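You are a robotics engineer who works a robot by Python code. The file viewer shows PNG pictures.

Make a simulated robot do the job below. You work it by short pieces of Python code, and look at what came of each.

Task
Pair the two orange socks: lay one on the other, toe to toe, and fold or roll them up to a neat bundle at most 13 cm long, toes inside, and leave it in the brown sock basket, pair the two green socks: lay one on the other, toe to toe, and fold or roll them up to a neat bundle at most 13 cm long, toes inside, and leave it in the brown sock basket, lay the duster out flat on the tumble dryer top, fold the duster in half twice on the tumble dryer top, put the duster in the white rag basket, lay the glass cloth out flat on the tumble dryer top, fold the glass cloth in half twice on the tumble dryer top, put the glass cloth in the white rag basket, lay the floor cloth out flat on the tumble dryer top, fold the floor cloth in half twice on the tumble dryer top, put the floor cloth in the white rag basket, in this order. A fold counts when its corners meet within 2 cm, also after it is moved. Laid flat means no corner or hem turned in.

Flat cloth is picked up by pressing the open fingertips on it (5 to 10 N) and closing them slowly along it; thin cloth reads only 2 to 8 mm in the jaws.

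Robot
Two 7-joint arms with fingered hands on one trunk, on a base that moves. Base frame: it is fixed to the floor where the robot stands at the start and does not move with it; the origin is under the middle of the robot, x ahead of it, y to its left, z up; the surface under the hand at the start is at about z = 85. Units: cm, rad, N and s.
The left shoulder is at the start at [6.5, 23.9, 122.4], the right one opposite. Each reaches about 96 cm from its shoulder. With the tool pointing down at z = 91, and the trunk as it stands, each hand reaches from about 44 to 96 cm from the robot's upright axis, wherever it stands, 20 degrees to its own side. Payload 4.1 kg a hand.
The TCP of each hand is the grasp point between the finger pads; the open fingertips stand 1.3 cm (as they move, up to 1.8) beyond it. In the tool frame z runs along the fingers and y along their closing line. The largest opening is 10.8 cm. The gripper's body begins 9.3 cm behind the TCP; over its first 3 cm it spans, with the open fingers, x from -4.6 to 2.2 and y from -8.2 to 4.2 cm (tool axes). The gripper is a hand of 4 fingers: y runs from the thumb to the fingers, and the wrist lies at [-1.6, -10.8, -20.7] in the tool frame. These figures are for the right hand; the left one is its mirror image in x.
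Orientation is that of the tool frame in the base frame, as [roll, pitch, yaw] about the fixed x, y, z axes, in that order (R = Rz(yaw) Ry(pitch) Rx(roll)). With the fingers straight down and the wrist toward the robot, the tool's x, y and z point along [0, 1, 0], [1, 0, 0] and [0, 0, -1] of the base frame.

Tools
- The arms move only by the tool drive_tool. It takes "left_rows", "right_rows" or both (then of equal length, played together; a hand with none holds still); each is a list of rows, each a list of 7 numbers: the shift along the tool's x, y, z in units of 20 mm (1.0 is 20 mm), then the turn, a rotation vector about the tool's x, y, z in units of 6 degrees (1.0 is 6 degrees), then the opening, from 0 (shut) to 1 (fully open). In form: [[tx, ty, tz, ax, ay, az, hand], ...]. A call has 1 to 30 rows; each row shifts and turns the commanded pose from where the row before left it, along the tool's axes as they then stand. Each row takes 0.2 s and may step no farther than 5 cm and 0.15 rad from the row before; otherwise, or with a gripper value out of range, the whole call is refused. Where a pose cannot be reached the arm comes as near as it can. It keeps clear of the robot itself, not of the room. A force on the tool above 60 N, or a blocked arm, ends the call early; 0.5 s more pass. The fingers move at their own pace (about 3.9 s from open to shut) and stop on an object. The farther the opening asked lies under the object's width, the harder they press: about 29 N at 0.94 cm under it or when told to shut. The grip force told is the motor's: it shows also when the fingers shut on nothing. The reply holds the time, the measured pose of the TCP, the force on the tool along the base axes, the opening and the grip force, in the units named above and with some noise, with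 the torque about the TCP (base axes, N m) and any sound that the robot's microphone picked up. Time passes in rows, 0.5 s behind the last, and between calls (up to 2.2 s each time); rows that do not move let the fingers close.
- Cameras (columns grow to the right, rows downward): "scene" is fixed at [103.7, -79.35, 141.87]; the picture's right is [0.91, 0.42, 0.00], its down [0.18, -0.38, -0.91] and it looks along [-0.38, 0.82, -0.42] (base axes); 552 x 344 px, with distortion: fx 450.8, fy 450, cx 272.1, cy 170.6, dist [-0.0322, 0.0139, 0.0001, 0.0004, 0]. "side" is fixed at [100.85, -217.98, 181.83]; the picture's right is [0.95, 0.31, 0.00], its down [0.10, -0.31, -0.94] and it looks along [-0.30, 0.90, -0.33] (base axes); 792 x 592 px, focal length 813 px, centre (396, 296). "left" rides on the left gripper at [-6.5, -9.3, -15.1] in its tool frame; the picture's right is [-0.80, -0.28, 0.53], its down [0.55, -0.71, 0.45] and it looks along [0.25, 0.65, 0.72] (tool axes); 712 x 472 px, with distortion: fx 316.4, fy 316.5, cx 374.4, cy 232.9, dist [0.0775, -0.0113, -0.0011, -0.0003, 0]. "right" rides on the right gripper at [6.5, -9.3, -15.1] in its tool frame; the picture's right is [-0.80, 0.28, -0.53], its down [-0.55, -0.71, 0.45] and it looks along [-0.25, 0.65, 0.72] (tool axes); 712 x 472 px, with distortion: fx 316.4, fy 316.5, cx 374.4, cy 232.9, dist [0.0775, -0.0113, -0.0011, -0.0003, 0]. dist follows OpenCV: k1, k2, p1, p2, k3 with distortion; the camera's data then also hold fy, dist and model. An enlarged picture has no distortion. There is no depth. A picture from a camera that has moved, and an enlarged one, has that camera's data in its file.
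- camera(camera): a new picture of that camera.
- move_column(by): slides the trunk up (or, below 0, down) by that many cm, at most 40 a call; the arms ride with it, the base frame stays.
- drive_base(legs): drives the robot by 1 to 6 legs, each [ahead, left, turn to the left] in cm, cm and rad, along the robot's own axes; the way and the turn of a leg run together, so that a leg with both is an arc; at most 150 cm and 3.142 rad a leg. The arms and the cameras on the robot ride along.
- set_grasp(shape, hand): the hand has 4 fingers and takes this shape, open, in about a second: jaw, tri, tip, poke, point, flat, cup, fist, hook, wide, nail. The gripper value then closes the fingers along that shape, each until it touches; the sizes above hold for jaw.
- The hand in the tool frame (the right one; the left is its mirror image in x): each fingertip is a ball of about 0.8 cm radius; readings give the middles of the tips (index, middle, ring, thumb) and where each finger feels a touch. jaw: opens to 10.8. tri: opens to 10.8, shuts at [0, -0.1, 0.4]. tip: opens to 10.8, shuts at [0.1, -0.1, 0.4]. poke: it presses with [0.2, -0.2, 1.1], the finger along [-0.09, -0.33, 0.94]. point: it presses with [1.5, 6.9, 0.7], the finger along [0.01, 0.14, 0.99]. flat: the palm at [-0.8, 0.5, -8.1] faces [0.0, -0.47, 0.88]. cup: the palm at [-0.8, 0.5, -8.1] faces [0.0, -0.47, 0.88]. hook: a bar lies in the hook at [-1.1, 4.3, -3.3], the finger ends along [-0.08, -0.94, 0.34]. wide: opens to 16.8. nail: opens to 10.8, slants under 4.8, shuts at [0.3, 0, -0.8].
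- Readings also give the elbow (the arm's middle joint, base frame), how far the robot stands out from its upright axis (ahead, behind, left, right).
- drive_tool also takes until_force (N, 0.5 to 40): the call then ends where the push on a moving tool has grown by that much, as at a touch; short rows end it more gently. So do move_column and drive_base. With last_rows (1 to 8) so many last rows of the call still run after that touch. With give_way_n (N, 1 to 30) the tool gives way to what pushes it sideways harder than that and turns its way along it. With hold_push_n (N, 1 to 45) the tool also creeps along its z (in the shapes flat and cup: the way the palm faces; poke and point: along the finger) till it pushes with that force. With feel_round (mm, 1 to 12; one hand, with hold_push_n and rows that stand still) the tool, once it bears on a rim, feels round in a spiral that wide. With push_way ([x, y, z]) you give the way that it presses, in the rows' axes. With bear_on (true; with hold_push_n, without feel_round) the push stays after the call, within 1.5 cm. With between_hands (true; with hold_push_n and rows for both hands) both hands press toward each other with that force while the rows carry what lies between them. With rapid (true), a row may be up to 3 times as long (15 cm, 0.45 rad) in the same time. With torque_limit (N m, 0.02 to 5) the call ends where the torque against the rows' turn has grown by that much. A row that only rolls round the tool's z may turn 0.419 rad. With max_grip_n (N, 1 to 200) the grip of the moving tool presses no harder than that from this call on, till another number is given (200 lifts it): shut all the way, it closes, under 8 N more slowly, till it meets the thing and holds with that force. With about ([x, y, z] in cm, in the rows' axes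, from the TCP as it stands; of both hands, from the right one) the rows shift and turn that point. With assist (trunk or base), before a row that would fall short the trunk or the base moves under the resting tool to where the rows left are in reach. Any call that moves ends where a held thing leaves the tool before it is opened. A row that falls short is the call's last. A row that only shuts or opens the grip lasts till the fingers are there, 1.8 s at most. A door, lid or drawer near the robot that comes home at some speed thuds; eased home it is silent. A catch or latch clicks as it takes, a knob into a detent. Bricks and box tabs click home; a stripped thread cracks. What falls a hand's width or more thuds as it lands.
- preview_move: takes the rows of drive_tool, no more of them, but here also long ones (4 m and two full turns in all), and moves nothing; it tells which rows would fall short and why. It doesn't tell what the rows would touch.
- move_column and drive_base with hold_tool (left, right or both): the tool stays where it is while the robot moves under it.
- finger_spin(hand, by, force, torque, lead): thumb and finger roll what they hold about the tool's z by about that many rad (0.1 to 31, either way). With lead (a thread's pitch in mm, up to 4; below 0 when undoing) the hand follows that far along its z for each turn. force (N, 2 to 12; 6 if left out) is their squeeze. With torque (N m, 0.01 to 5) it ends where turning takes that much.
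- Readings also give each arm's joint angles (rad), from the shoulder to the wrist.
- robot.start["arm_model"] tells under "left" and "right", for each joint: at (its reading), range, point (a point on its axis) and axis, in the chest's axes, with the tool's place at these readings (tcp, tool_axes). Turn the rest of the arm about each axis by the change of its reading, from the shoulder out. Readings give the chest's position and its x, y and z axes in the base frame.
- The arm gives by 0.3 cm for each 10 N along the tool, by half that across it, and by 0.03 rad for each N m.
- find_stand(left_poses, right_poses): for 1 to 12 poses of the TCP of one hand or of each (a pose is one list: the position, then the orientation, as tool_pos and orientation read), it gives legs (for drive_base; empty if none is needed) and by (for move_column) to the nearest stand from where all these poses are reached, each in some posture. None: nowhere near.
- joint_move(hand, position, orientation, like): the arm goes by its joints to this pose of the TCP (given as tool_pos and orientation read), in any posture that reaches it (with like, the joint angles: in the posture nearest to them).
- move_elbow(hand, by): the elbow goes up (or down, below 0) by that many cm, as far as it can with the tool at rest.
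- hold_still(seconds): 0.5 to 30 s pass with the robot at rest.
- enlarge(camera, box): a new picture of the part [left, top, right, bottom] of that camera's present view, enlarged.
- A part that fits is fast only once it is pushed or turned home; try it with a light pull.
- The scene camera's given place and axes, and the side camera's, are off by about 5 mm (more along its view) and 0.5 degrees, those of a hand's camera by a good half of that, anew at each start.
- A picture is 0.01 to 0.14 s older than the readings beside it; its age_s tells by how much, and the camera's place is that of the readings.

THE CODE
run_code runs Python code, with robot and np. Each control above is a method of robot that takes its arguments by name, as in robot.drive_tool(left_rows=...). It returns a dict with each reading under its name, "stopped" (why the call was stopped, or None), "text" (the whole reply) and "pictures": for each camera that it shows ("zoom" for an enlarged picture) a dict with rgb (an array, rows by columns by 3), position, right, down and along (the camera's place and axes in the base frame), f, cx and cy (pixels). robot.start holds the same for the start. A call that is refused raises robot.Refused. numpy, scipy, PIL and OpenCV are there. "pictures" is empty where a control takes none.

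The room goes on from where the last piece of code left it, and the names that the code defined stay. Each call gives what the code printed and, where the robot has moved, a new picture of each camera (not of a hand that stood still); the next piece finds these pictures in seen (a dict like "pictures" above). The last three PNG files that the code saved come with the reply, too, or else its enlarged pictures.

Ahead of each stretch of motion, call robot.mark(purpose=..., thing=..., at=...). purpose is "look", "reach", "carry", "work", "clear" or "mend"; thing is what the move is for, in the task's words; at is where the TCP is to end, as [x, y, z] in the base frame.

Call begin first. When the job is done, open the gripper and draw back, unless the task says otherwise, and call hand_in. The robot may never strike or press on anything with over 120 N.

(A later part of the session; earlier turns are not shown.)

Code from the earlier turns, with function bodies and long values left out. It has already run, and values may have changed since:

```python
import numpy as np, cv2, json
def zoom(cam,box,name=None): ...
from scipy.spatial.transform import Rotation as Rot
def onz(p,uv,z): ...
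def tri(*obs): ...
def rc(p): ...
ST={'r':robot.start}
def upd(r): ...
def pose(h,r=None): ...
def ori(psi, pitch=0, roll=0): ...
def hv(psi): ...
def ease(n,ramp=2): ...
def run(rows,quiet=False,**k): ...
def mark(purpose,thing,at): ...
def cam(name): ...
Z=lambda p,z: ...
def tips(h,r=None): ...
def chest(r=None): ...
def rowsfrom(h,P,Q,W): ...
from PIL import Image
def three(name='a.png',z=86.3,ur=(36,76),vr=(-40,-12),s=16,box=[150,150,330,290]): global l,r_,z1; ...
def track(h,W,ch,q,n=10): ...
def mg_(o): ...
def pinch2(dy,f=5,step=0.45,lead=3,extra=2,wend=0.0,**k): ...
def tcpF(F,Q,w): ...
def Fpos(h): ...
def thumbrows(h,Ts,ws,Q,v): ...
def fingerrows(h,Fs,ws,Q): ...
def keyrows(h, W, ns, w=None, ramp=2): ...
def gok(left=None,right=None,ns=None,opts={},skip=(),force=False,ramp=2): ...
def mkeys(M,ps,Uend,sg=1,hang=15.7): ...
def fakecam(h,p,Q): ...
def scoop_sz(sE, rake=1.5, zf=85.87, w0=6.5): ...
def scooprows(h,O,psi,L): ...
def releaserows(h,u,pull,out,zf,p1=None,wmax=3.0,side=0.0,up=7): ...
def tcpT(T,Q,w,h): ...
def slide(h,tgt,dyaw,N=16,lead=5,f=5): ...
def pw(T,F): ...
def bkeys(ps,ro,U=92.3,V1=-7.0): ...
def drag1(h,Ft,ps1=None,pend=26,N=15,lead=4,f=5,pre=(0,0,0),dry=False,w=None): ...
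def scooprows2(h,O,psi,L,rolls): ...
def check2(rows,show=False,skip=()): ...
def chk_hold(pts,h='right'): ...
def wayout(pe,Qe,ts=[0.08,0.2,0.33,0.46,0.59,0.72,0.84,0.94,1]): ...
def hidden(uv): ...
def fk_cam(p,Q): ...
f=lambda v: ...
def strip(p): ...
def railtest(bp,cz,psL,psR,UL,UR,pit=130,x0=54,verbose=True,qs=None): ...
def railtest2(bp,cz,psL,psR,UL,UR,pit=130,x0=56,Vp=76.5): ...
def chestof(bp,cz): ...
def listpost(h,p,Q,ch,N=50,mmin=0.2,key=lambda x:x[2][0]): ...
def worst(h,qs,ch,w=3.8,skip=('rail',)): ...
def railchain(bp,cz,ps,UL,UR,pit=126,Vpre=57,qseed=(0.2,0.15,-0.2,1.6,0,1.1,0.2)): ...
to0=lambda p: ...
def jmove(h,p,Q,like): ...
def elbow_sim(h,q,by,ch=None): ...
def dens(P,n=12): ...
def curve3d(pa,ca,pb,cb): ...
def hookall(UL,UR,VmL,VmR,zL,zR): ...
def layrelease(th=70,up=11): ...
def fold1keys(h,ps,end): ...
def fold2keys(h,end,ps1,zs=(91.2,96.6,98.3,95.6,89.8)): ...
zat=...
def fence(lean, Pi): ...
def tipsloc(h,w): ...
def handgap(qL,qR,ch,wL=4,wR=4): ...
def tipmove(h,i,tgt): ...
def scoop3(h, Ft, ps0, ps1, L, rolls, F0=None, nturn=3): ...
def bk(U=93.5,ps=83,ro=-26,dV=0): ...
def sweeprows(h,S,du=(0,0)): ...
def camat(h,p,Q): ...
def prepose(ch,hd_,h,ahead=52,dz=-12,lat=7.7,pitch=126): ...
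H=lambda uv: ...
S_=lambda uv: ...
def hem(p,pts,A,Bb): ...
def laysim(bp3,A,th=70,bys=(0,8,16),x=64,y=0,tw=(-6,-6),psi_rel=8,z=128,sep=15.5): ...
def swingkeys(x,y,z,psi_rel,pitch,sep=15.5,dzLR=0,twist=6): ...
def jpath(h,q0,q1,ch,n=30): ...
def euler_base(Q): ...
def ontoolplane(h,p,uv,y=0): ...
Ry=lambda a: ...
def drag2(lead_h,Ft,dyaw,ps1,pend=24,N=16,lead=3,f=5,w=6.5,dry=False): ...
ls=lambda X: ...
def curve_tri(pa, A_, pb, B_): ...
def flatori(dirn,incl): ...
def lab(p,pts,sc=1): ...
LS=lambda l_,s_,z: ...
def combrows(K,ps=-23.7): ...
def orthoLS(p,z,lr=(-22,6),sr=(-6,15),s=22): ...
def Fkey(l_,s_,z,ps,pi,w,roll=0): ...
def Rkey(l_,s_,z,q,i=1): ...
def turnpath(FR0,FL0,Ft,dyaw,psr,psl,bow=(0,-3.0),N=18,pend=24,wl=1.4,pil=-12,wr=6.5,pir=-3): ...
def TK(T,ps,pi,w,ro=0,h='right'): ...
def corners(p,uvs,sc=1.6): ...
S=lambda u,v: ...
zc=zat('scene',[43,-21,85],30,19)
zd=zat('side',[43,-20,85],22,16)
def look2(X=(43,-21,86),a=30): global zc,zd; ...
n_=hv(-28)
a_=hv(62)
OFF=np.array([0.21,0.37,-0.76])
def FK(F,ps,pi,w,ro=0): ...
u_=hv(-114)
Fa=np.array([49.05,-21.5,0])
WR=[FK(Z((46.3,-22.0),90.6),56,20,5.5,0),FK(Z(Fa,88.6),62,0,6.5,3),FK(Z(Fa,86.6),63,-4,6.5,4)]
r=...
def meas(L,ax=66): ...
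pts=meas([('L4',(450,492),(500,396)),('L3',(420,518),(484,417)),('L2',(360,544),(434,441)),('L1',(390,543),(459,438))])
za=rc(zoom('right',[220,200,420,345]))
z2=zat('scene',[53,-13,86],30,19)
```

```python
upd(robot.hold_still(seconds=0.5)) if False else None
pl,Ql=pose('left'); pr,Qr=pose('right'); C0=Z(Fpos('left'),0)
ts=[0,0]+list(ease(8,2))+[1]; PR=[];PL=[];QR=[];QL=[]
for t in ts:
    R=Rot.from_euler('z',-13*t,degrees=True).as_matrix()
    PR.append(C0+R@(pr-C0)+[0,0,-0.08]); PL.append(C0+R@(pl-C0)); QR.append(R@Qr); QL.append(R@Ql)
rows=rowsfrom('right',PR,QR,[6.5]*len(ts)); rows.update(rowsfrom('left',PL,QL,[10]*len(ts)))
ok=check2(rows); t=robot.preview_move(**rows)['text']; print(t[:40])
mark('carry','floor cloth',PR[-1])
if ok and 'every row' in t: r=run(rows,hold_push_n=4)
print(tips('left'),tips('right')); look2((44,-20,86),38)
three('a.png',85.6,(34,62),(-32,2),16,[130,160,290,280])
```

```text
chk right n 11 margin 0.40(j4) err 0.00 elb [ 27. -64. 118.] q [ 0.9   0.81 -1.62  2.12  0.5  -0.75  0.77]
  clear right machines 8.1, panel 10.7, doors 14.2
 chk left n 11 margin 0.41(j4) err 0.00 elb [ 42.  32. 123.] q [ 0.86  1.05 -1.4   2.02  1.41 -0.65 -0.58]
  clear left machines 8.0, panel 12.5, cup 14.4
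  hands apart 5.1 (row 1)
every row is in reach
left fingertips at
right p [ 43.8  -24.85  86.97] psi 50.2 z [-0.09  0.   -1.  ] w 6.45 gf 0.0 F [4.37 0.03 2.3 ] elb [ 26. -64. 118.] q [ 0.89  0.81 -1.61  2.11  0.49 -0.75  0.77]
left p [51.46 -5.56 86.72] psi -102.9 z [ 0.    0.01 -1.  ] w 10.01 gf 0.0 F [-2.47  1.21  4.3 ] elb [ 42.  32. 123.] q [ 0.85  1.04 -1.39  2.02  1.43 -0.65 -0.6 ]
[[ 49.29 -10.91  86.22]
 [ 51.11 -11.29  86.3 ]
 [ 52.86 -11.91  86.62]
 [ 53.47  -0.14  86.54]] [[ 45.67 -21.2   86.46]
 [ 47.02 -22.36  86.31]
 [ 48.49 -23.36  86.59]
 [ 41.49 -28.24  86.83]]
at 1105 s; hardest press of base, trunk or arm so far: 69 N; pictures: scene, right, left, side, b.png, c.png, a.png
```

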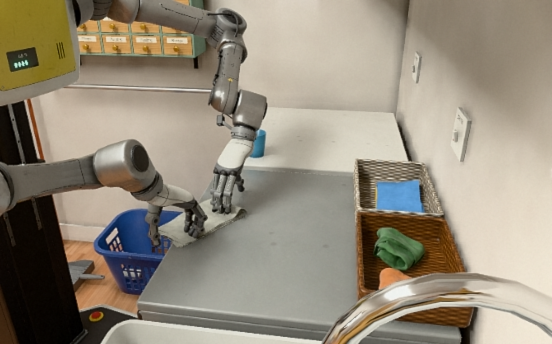

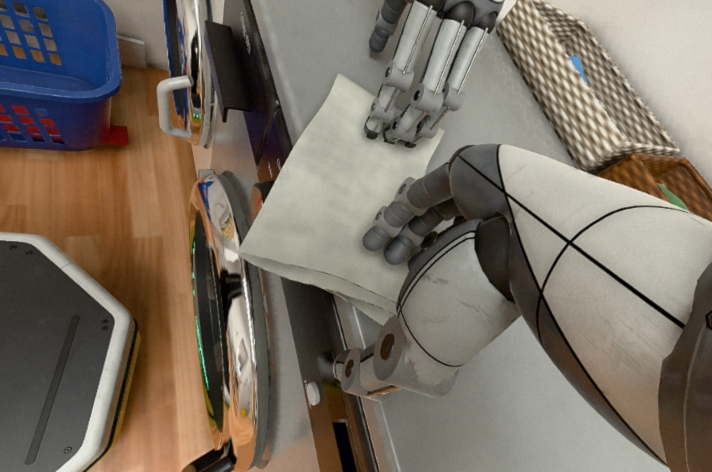

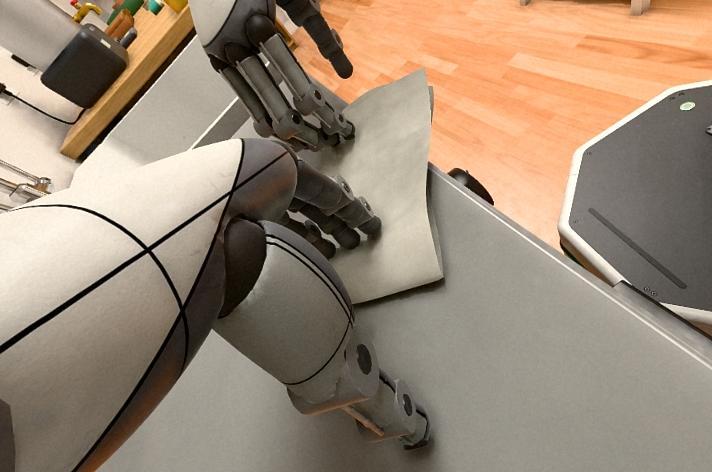

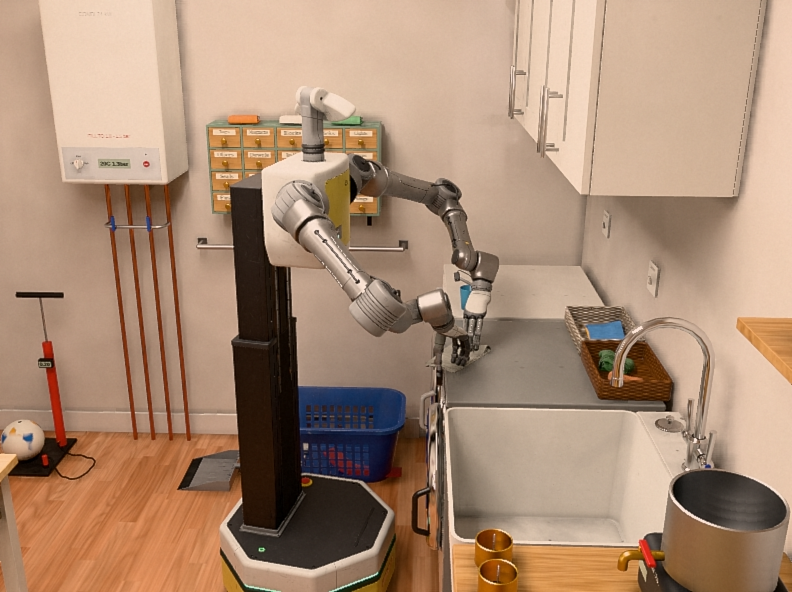

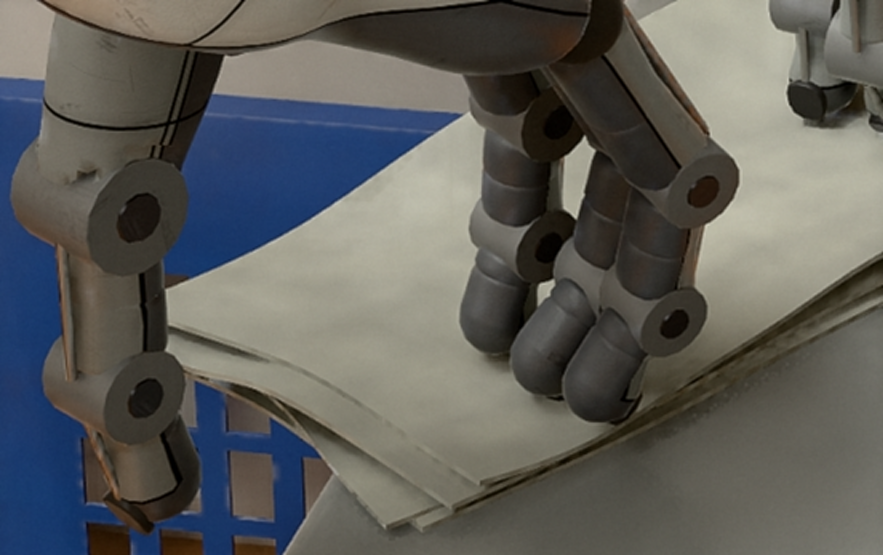

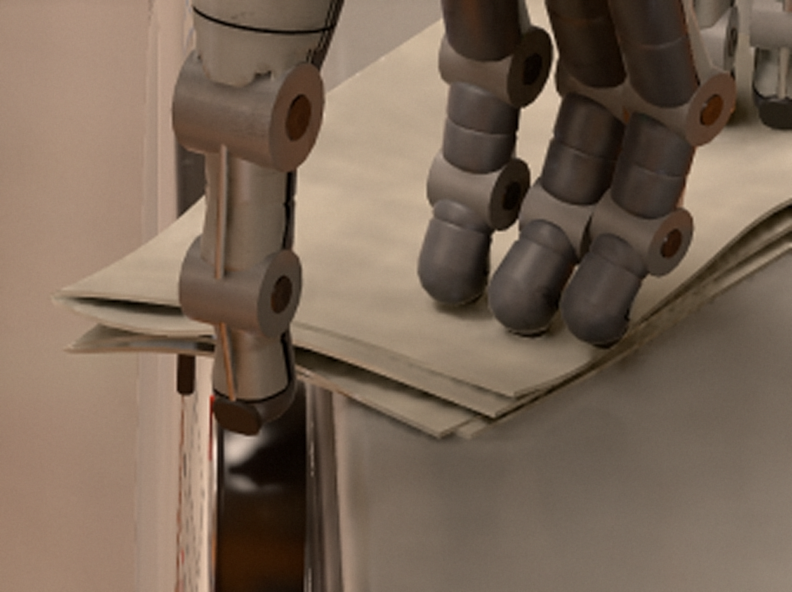

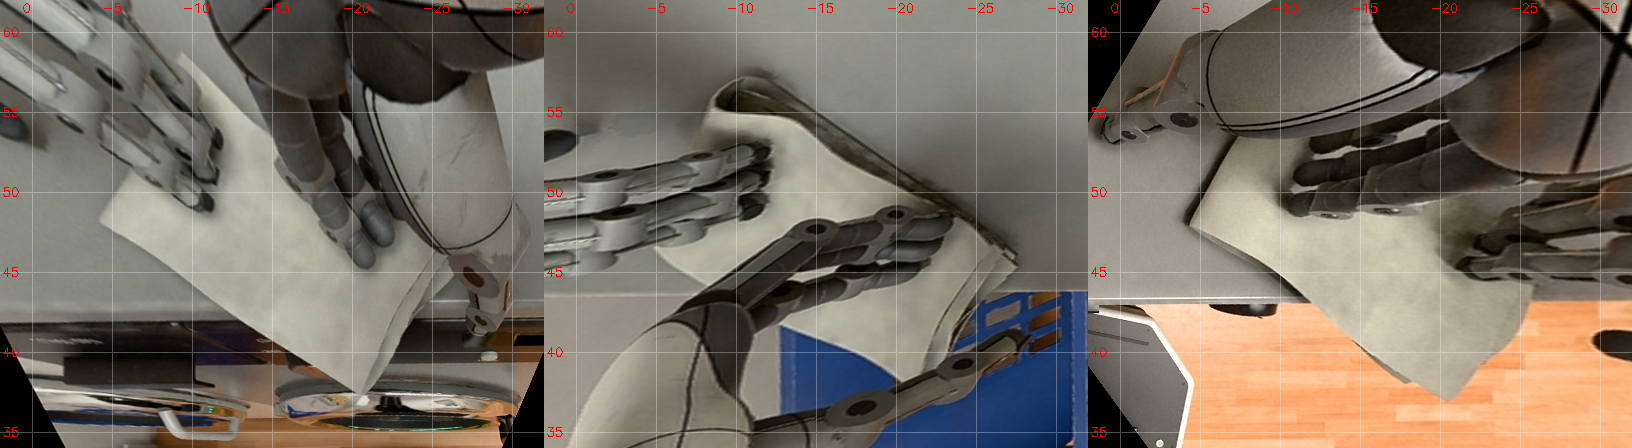

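```python
za=rc(zoom('right',[225,215,385,325])); zb=rc(zoom('left',[340,45,460,145]))
Image.fromarray(np.vstack([za['rgb'],zb['rgb']])).save('a.png')
pts=meas([('L4',(484,484),(517,396)),('L3',(450,507),(497,415)),('L2',(386,527),(441,436)),('L1',(421,529),(468,437))],ax=54)
print(onz(zd,(50,296),85.6+0.8),onz(zd,(64,350),84.3+0.8))
```

```text
L4 [ 46.78 -25.68  85.5 ] l -1.83 s 0.57 z 0.37
L3 [ 46.36 -26.4   85.41] l -1.01 s 0.65 z 0.28
L2 [ 45.24 -26.83  85.13] l 0.00 s 0.00 z 0.00
L1 [ 45.8  -26.55  84.97] l -0.56 s 0.29 z -0.16
[ 36.9  -20.64  86.4 ] [ 37.2  -20.42  85.1 ]
at 1105 s; hardest press of base, trunk or arm so far: 69 N; pictures: a.png
```

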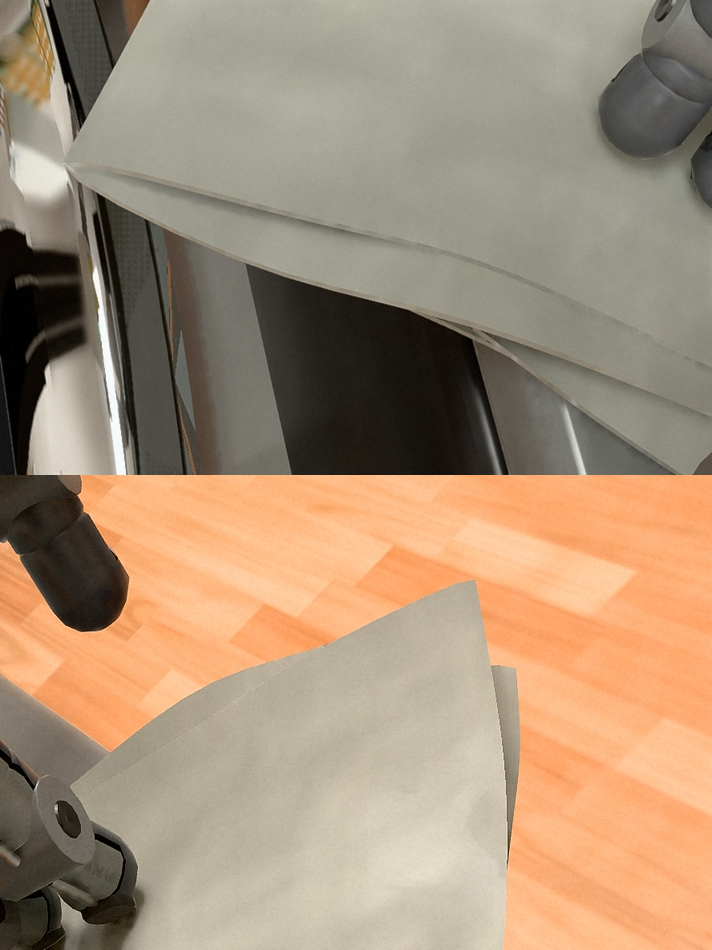

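```python
Xt,e=tri((za,(64,164)),(zb,(475,105))); print('top',Xt,e)
X1,e=tri((zb,(475,105)),(zd,(50,296))); X2,e2=tri((zb,(516,193)),(zd,(64,350))); print(X1,e,X2,e2)
Xl=X2+Xt-X1; print('low',Xl); d=Xt-Xl; print('top-low l %.2f s %.2f z %.2f'%(-d@hv(54),d@hv(-36),d[2]))
for uv,z in (((250,264),85.3),((405,308),85.5),((712,415),85.4),((470,258),85.8),((250,210),85.6)): X=onz(za,uv,z); d=X-Xt; print(X,'l %.2f s %.2f'%(-d@hv(54),d@hv(-36)))
```

```text
top [ 37.06 -20.54  85.57] [0.24, 0.24]
[ 36.99 -19.82  86.  ] [0.1, 0.1] [ 37.3  -19.2   84.51] [0.11, 0.11]
low [ 37.36 -19.91  84.08]
top-low l 0.69 s 0.12 z 1.49
[ 39.41 -22.22  85.3 ] l -0.02 s 2.90
[ 41.31 -23.24  85.5 ] l -0.32 s 5.03
[ 45.65 -25.63  85.4 ] l -0.93 s 9.95
[ 42.31 -22.76  85.8 ] l -1.29 s 5.56
[ 39.47 -21.57  85.6 ] l -0.58 s 2.56
at 1105 s; hardest press of base, trunk or arm so far: 69 N; pictures: none, as the robot has not moved
```

```python
z2=zat('scene',[54,-10,86],26,16); z3=zat('side',[54,-10,86],18,13)
Image.fromarray(cv2.resize(z2['rgb'],None,fx=1.6,fy=1.6,interpolation=cv2.INTER_CUBIC)).save('b.png'); Image.fromarray(z3['rgb']).save('c.png')
ch=chest(); ql=np.array(ST['r']['left_joint angles'])
for ps in (-110,-118,-125):
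    o=track('left',[FK(np.array([52.7,-9.3,89]),ps,-2,10)[:2],FK(np.array([51.7,-10.8,86.2]),ps,-2,10)[:2]],ch,ql); print(ps,np.round(mg_(o),2),o[-1][0],handgap(o[-1][0],np.array(ST['r']['right_joint angles']),ch,10,6.5))
```

```text
-110 [0.   0.51 4.  ] [ 0.91  1.   -1.38  1.9   1.63 -0.75 -0.85] 6.087298109684174
-118 [0.   0.51 4.  ] [ 0.94  0.96 -1.36  1.82  1.74 -0.85 -1.05] 6.087273017489083
-125 [0.   0.52 4.  ] [ 0.96  0.92 -1.35  1.76  1.81 -0.93 -1.2 ] 5.871136914869656
at 1105 s; hardest press of base, trunk or arm so far: 69 N; pictures: b.png, c.png
```

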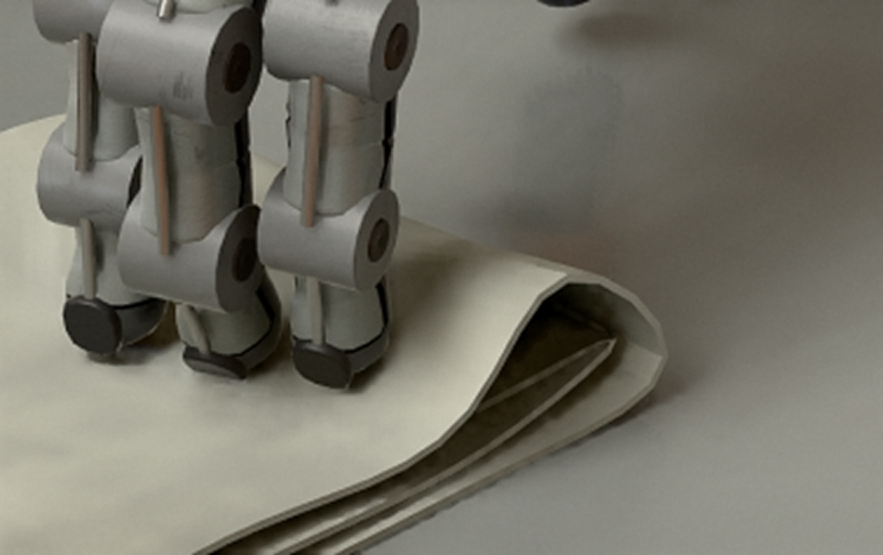

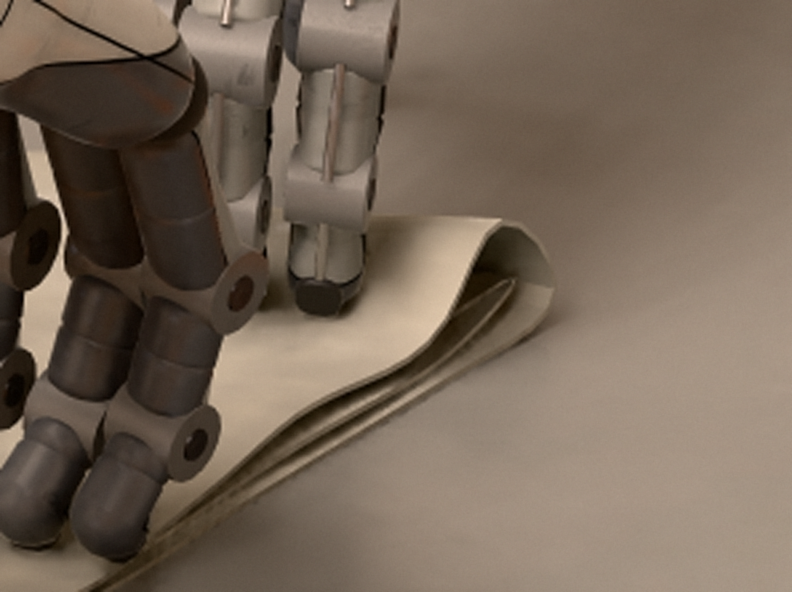

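```python
Xr,e=tri((z2,S(342,340)),(z3,(327,278))); o2=tips('left')[2]-Xr; print(o2,e)
for n,a,b in [('crest',(575,275),(505,220)),('apex',(667,360),(555,285)),('kink',(614,340),(515,278))]:
    X,e=tri((z2,S(*a)),(z3,b)); print(n,X+OFF,X+o2,e)
```

```text
[ 0.24  0.17 -0.32] [0.61, 0.61]
crest [ 56.13 -11.08  87.17] [ 56.16 -11.28  87.61] [0.59, 0.59]
apex [ 57.22 -10.3   85.49] [ 57.26 -10.51  85.94] [0.66, 0.66]
kink [ 56.45 -10.17  85.62] [ 56.48 -10.37  86.06] [0.6, 0.6]
at 1105 s; hardest press of base, trunk or arm so far: 69 N; pictures: none, as the robot has not moved
```

```python
u_=hv(-126); Fb=np.array([53.25,-8.3,0]); pl,Ql=pose('left')
WL=[(pl+[0.1,0.1,1.6],Ql,10),FK(Z(Fb+u_*0.5,89.0),-118,-1.5,10),FK(Z(Fb,87.6),-123,-1.5,10),FK(Z(Fb+u_*0.9,86.95),-123,-1.5,10),FK(Z(Fb+u_*1.7,86.55),-123,-1.5,10),FK(Z(Fb+u_*1.9,86.12),-123,-1.5,10)]
mark('mend','floor cloth',WL[-1][0])
r=gok(left=WL,ns=[2,2,2,2,2,2])
print(tips('left')); look2((50,-18,86),42)
```

```text
chk left n 14 margin 0.47(j4) err 0.00 elb [ 45.  28. 124.] q [ 0.97  0.95 -1.38  1.77  1.83 -0.89 -1.19]
  clear left machines 8.0, panel 13.4, cup 15.3
  hands apart 4.9 (row 1)
  step 2.4 cm 7.6 deg
left p [55.28 -4.94 86.87] psi -122.7 z [ 0.01  0.02 -1.  ] w 10.0 gf 0.1 F [0.07 2.47 9.8 ] elb [ 45.  29. 123.] q [ 0.95  0.95 -1.35  1.78  1.82 -0.91 -1.19]
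[[ 51.54  -9.41  86.32]
 [ 52.96 -10.27  86.29]
 [ 54.45 -11.38  86.73]
 [ 59.01  -0.52  86.73]]
at 1108 s; hardest press of base, trunk or arm so far: 69 N; pictures: scene, left, side, b.png, c.png
```

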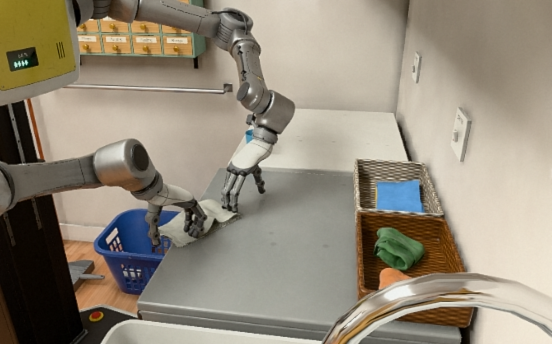

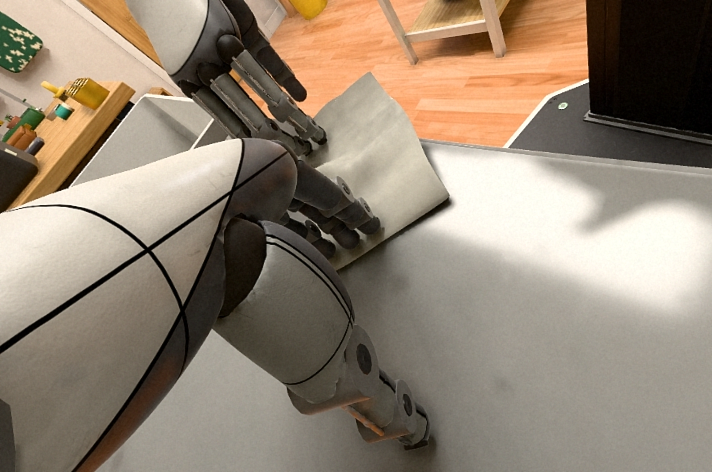

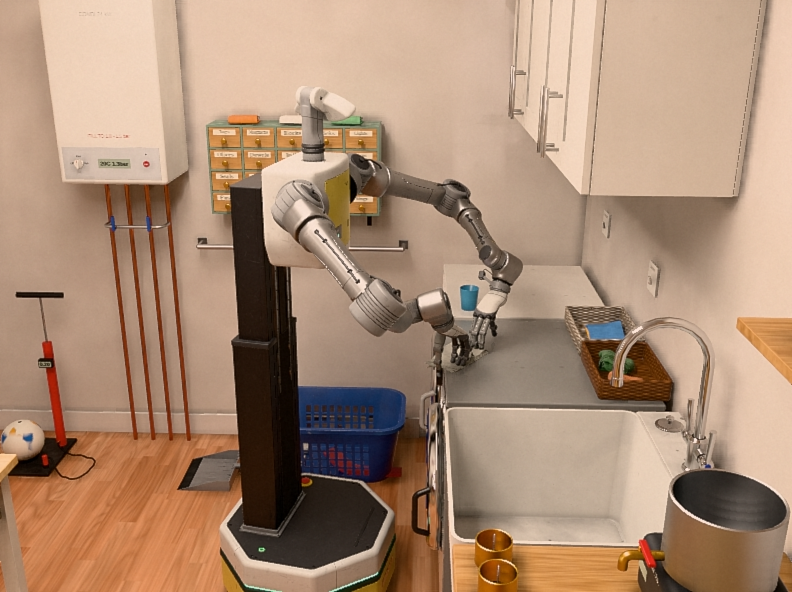

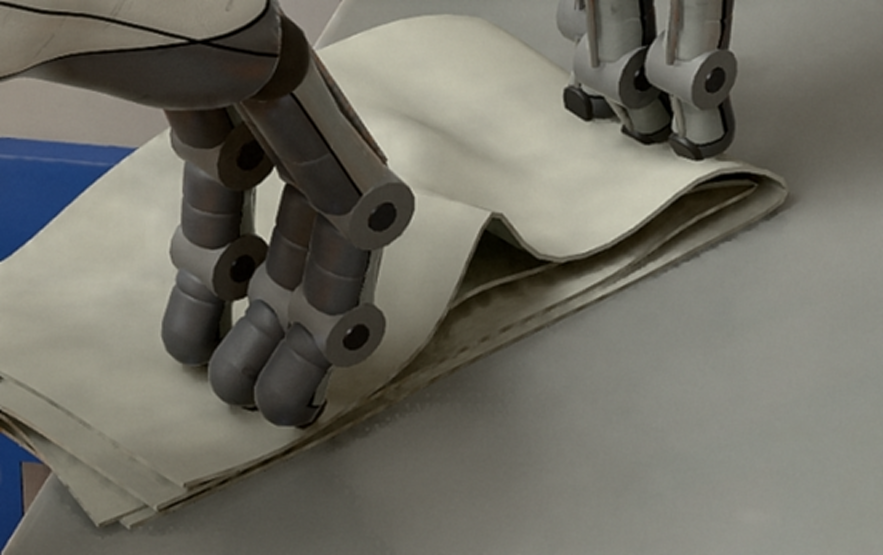

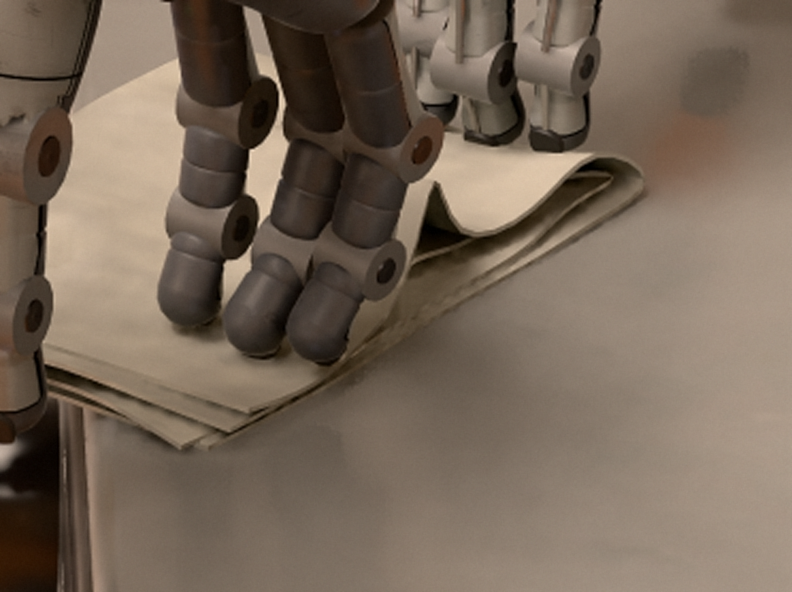

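```python
X,e=tri((zc,S(495,215)),(zd,(437,182))); print(X+OFF,e); RK=X+OFF
z4=cam('left'); print(onz(z4,(330,155),87.4),onz(z4,(400,128),86.8),onz(z4,(410,122),86.6))
pr,Qr=pose('right')
Fc=Z(RK[:2]+hv(144)[:2]*3.6+u_[:2]*0.9,0); print(Fc)
WR=[(pr+[0,0,1.5],Qr,6.5),FK(Z((Fc+Fpos('right'))/2,88.9),52,-3,7.5,2),FK(Z(Fc,89.0),54,-3,8.0,0)]
mark('mend','floor cloth',WR[-1][0])
r=gok(right=WR,ns=[2,2,2])
print(tips('right')); look2((49,-19,86),42)
```

```text
[ 51.2  -17.35  87.53] [0.58, 0.58]
[ 47.39 -16.33  87.4 ] [ 43.56 -11.28  86.8 ] [ 42.79 -10.89  86.6 ]
[ 47.76 -15.96   0.  ]
 chk right n 8 margin 0.36(j4) err 0.00 elb [ 30. -61. 118.] q [ 0.97  0.7  -1.62  2.12  0.49 -0.86  0.78]
  clear right machines 8.3, panel 10.9, doors 14.3
  hands apart 2.5 (row 7)
  step 1.5 cm 1.5 deg
right p [ 44.92 -19.87  89.32] psi 54.1 z [-0.04 -0.04 -1.  ] w 7.94 gf 0.1 F [-0.23 -4.92 -2.3 ] elb [ 30. -60. 118.] q [ 0.96  0.7  -1.61  2.12  0.5  -0.86  0.77]
[[ 46.95 -15.6   88.74]
 [ 48.31 -16.69  88.56]
 [ 49.96 -17.5   88.97]
 [ 42.56 -23.97  89.33]]
at 1110 s; hardest press of base, trunk or arm so far: 69 N; pictures: scene, right, side, b.png, c.png
```

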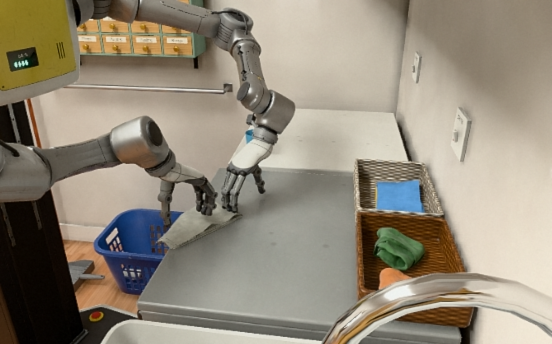

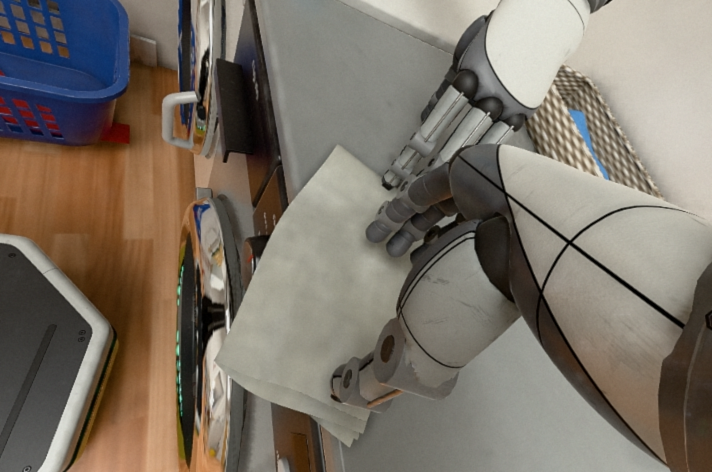

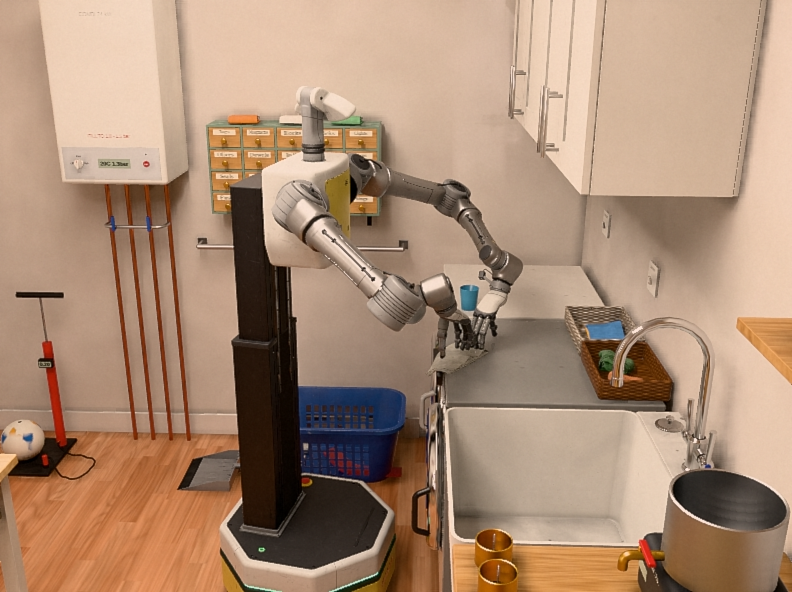

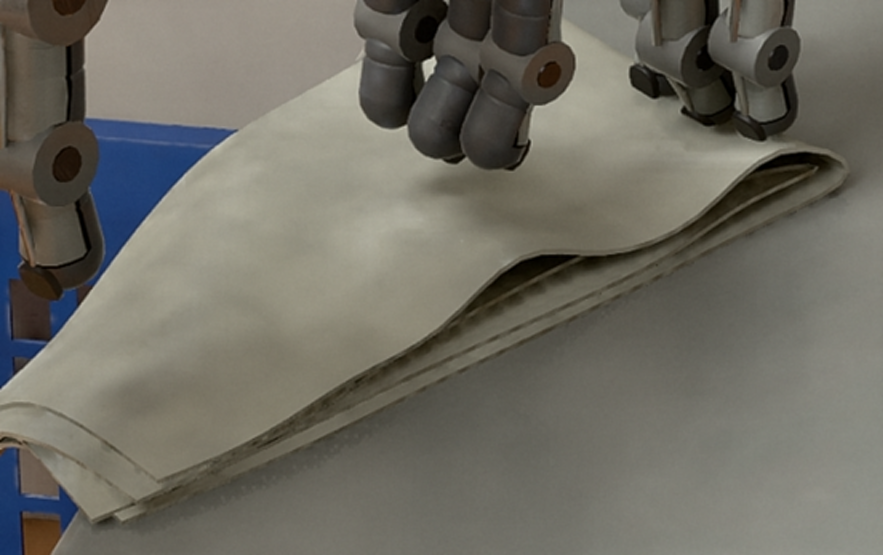

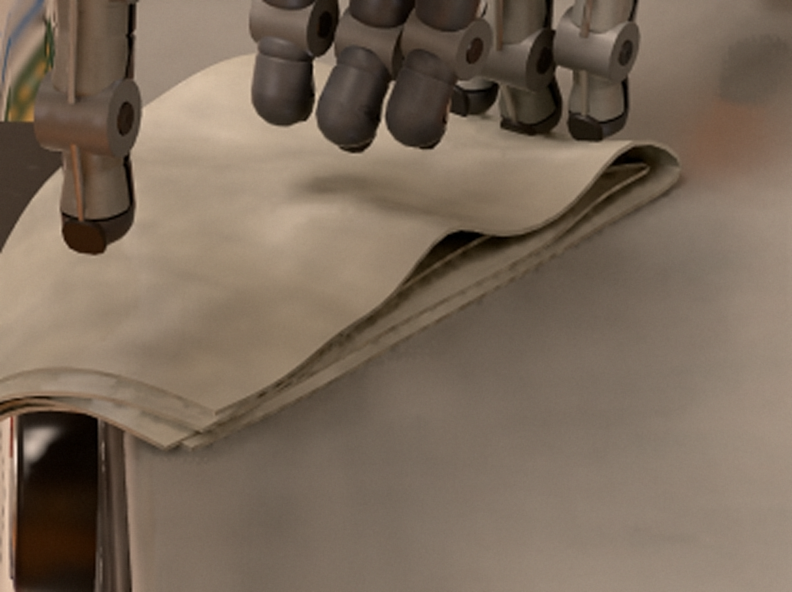

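```python
pts=meas([('L4',(163,484),(218,414)),('L3',(136,502),(200,432)),('L2',(93,522),(170,448)),('L1',(123,520),(190,448))],ax=50)
za=rc(zoom('right',[200,320,400,455])); Image.fromarray(za['rgb']).save('a.png')
look2((42,-22,85),30)
```

```text
L4 [ 45.23 -26.56  85.47] l -1.61 s 0.06 z 0.27
L3 [ 44.81 -27.04  85.28] l -0.97 s 0.06 z 0.08
L2 [ 44.14 -27.75  85.2 ] l 0.00 s 0.00 z 0.00
L1 [ 44.6 -27.3  85. ] l -0.63 s 0.06 z -0.20
at 1110 s; hardest press of base, trunk or arm so far: 69 N; pictures: a.png, b.png, c.png
```

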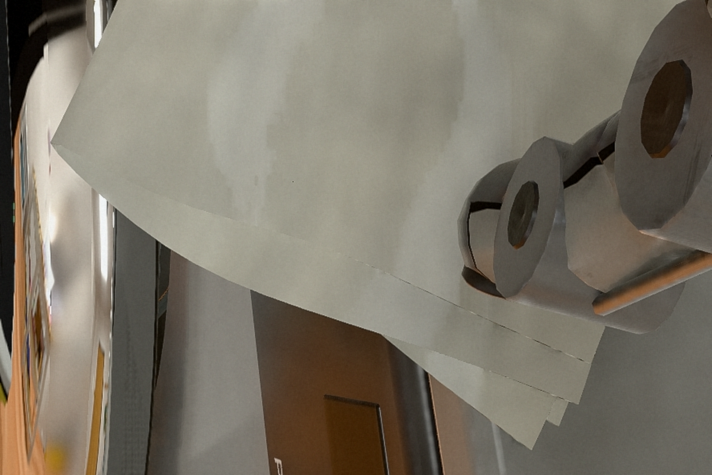

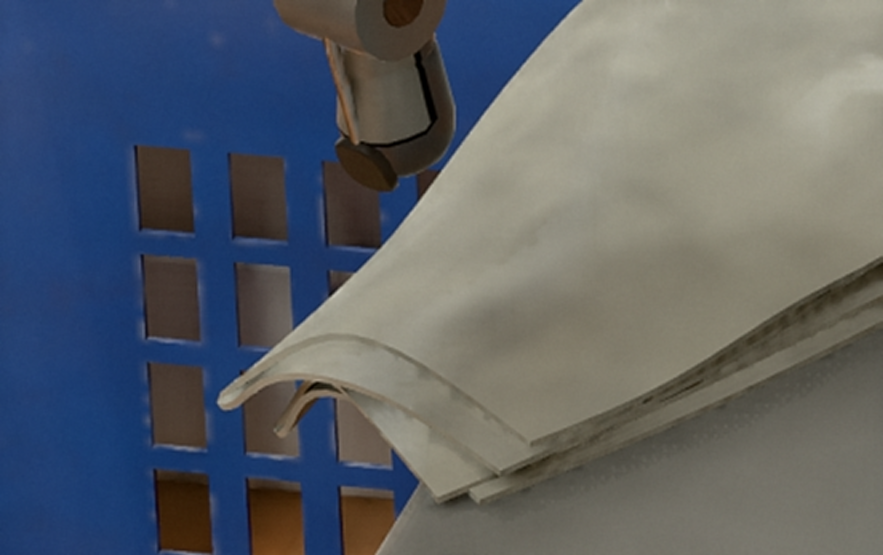

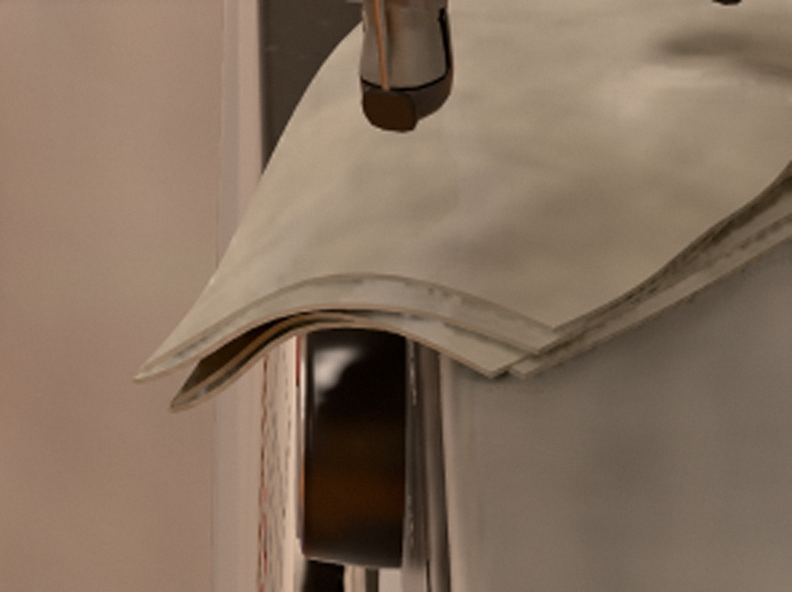

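```python
F0=Fpos('right'); u_=hv(-130); F0=Z(F0,0)
print(Fpos('right'),ls is None)
WR=[FK(Z(F0+u_*0.3,87.5),53,-3,8.0,1),FK(Z(F0+u_*1.2,86.65),52,-2,8.0,2),FK(Z(F0+u_*2.3,86.55),51,3,8.0,2),FK(Z(F0+u_*3.2+hv(140)*0.2,86.55),50,11,8.0,1),FK(Z(F0+u_*3.4+hv(140)*0.6,86.9),50,21,8.0,0)]
for k in WR: print((tipsloc('right',k[2])@k[1].T+k[0]).round(1).tolist())
mark('reach','floor cloth',WR[-1][0])
r=gok(right=WR,ns=[2,2,2,2,2])
print(tips('right')); look2((44,-21,85),36)
za=rc(zoom('right',[200,230,460,420])); Image.fromarray(za['rgb']).save('a.png')
```

```text
[ 47.63 -16.14  88.65] False
[[46.7, -15.8, 87.5], [48.2, -17.0, 87.5], [49.7, -18.0, 87.7], [42.1, -24.4, 88.1]]
[[46.2, -16.5, 86.7], [47.7, -17.7, 86.6], [49.1, -18.7, 86.9], [41.4, -25.0, 87.1]]
[[45.5, -17.3, 86.6], [46.9, -18.5, 86.5], [48.3, -19.6, 86.8], [40.5, -25.7, 86.2]]
[[44.8, -17.9, 86.6], [46.2, -19.1, 86.5], [47.5, -20.3, 86.8], [39.8, -26.1, 84.8]]
[[44.3, -17.8, 86.9], [45.8, -19.0, 86.9], [47.1, -20.2, 87.2], [39.6, -25.6, 83.6]]
 chk right n 12 margin 0.40(j4) err 0.00 elb [ 13. -64. 108.] q [ 0.41  0.79 -1.36  2.02 -0.12 -0.42  0.8 ]
  clear right machines 6.0, panel 8.1, doors 10.9
  hands apart 2.4 (row 0)
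  step 0.7 cm 5.0 deg
right p [ 41.95 -22.    85.64] psi 50.2 z [ 0.23  0.27 -0.94] w 7.99 gf 0.1 F [ 1.72 -0.9  -3.5 ] elb [ 13. -64. 108.] q [ 0.41  0.79 -1.35  2.03 -0.1  -0.44  0.78]
[[ 44.17 -18.    86.99]
 [ 45.49 -19.13  86.81]
 [ 46.95 -20.2   87.35]
 [ 39.53 -25.68  83.66]]
at 1113 s; hardest press of base, trunk or arm so far: 69 N; pictures: scene, right, side, b.png, c.png, a.png
```

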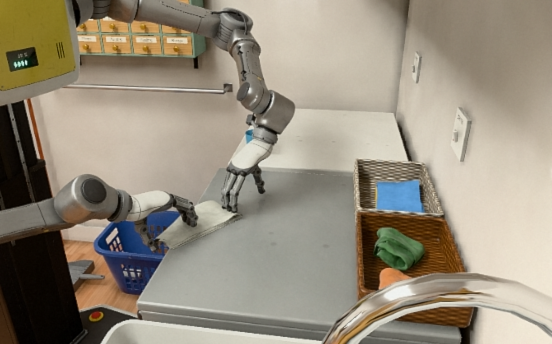

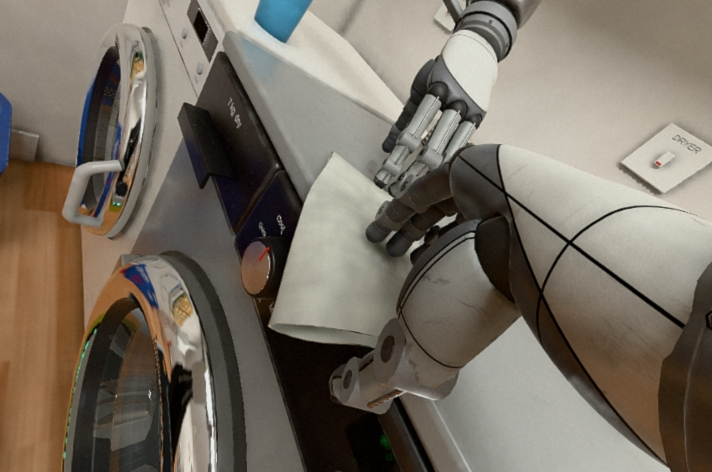

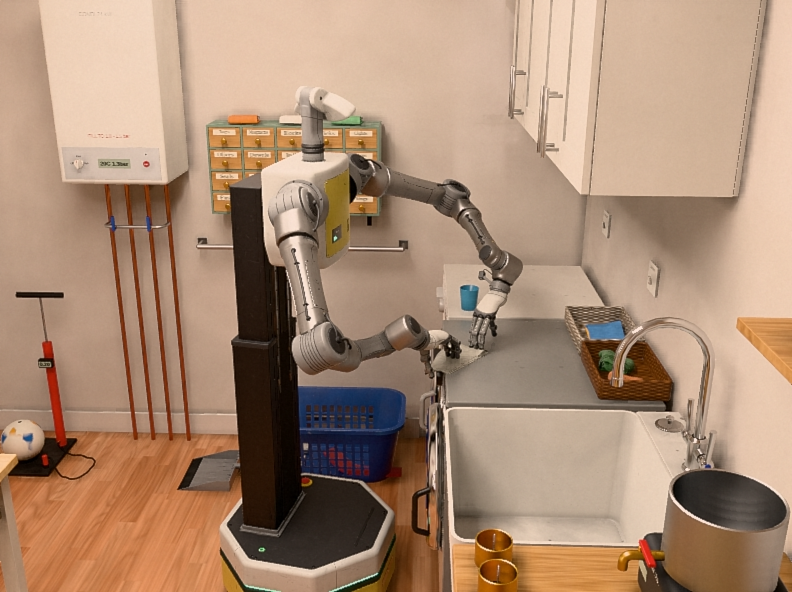

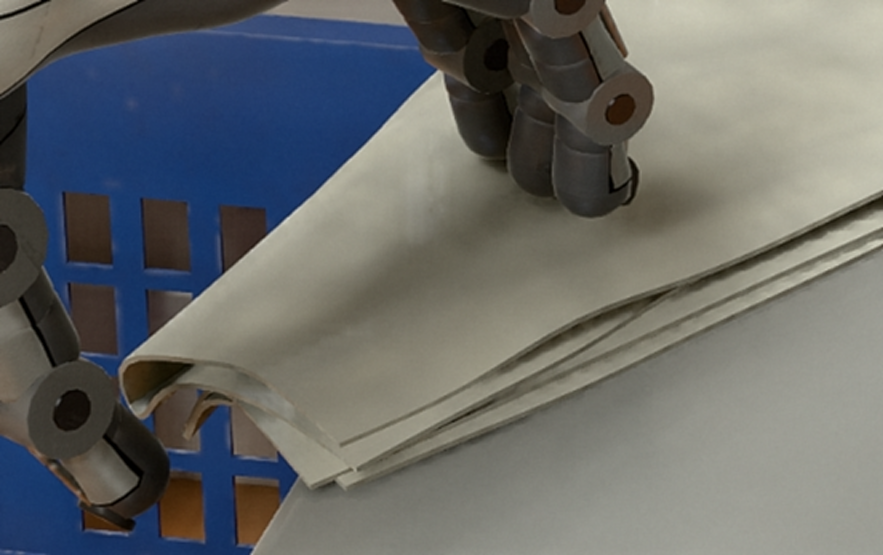

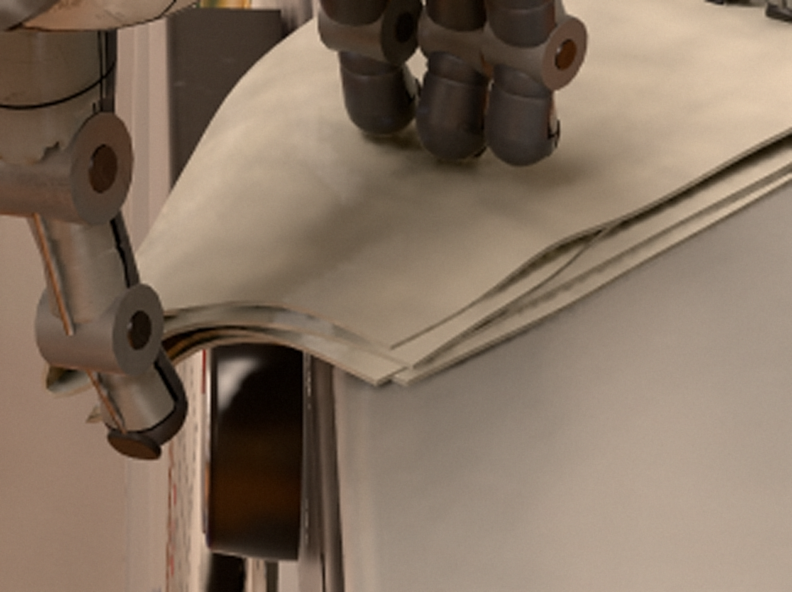

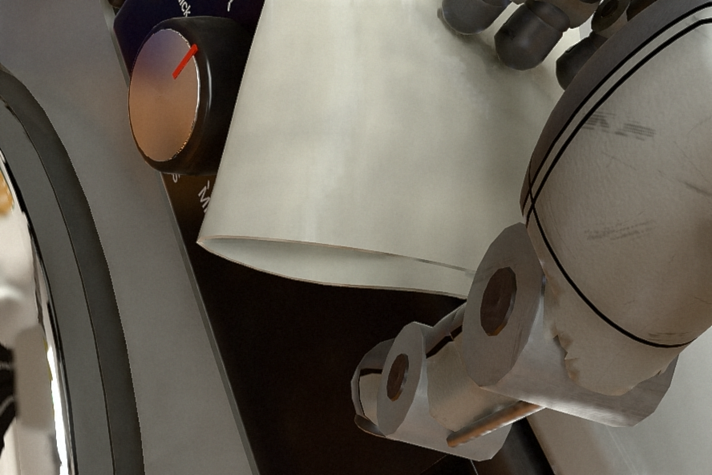

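```python
pts=meas([('L4',(340,446),(392,348)),('L3',(358,470),(415,367)),('L2',(312,487),(376,384)),('L1',(344,488),(406,384))],ax=48)
A=np.array(list(pts.values())); print(np.round(np.linalg.norm(A[:,None]-A[None],axis=2),2))
Xt,e=tri((za,(196,242)),(zc,S(138,416))); print('top crease',Xt,e)
for n,a,b in [('top',(138,416),(48,388)),('low',(187,439),(90,418))]:
    X,e=tri((zc,S(*a)),(zd,b)); print(n,X+OFF,e)
zb=rc(zoom('left',[280,50,440,170])); Image.fromarray(zb['rgb']).save('a.png')
for uv in ((270,270),(370,289),(465,298)):
    for z in (84.5,85,85.5): print(uv,onz(za,uv,z))
```

```text
L4 [ 44.27 -26.86  85.52] l -0.71 s -0.23 z 0.44
L3 [ 44.71 -27.22  85.29] l -0.74 s 0.34 z 0.22
L2 [ 43.96 -27.54  85.07] l 0.00 s 0.00 z 0.00
L1 [ 44.53 -27.49  85.07] l -0.42 s 0.39 z -0.00
[[0.   0.61 0.87 0.82]
 [0.61 0.   0.85 0.4 ]
 [0.87 0.85 0.   0.58]
 [0.82 0.4  0.58 0.  ]]
top crease [ 37.55 -21.    81.6 ] [0.21, 0.21]
top [ 37.69 -21.18  81.79] [0.71, 0.71]
low [ 38.51 -20.9   81.09] [0.65, 0.65]
(270, 270) [ 37.07 -23.04  84.5 ]
(270, 270) [ 36.68 -23.27  85.  ]
(270, 270) [ 36.3 -23.5  85.5]
(370, 289) [ 39.14 -23.79  84.5 ]
(370, 289) [ 38.67 -23.98  85.  ]
(370, 289) [ 38.2  -24.18  85.5 ]
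(465, 298) [ 41.57 -24.42  84.5 ]
(465, 298) [ 41.  -24.6  85. ]
(465, 298) [ 40.43 -24.77  85.5 ]
at 1113 s; hardest press of base, trunk or arm so far: 69 N; pictures: a.png
```

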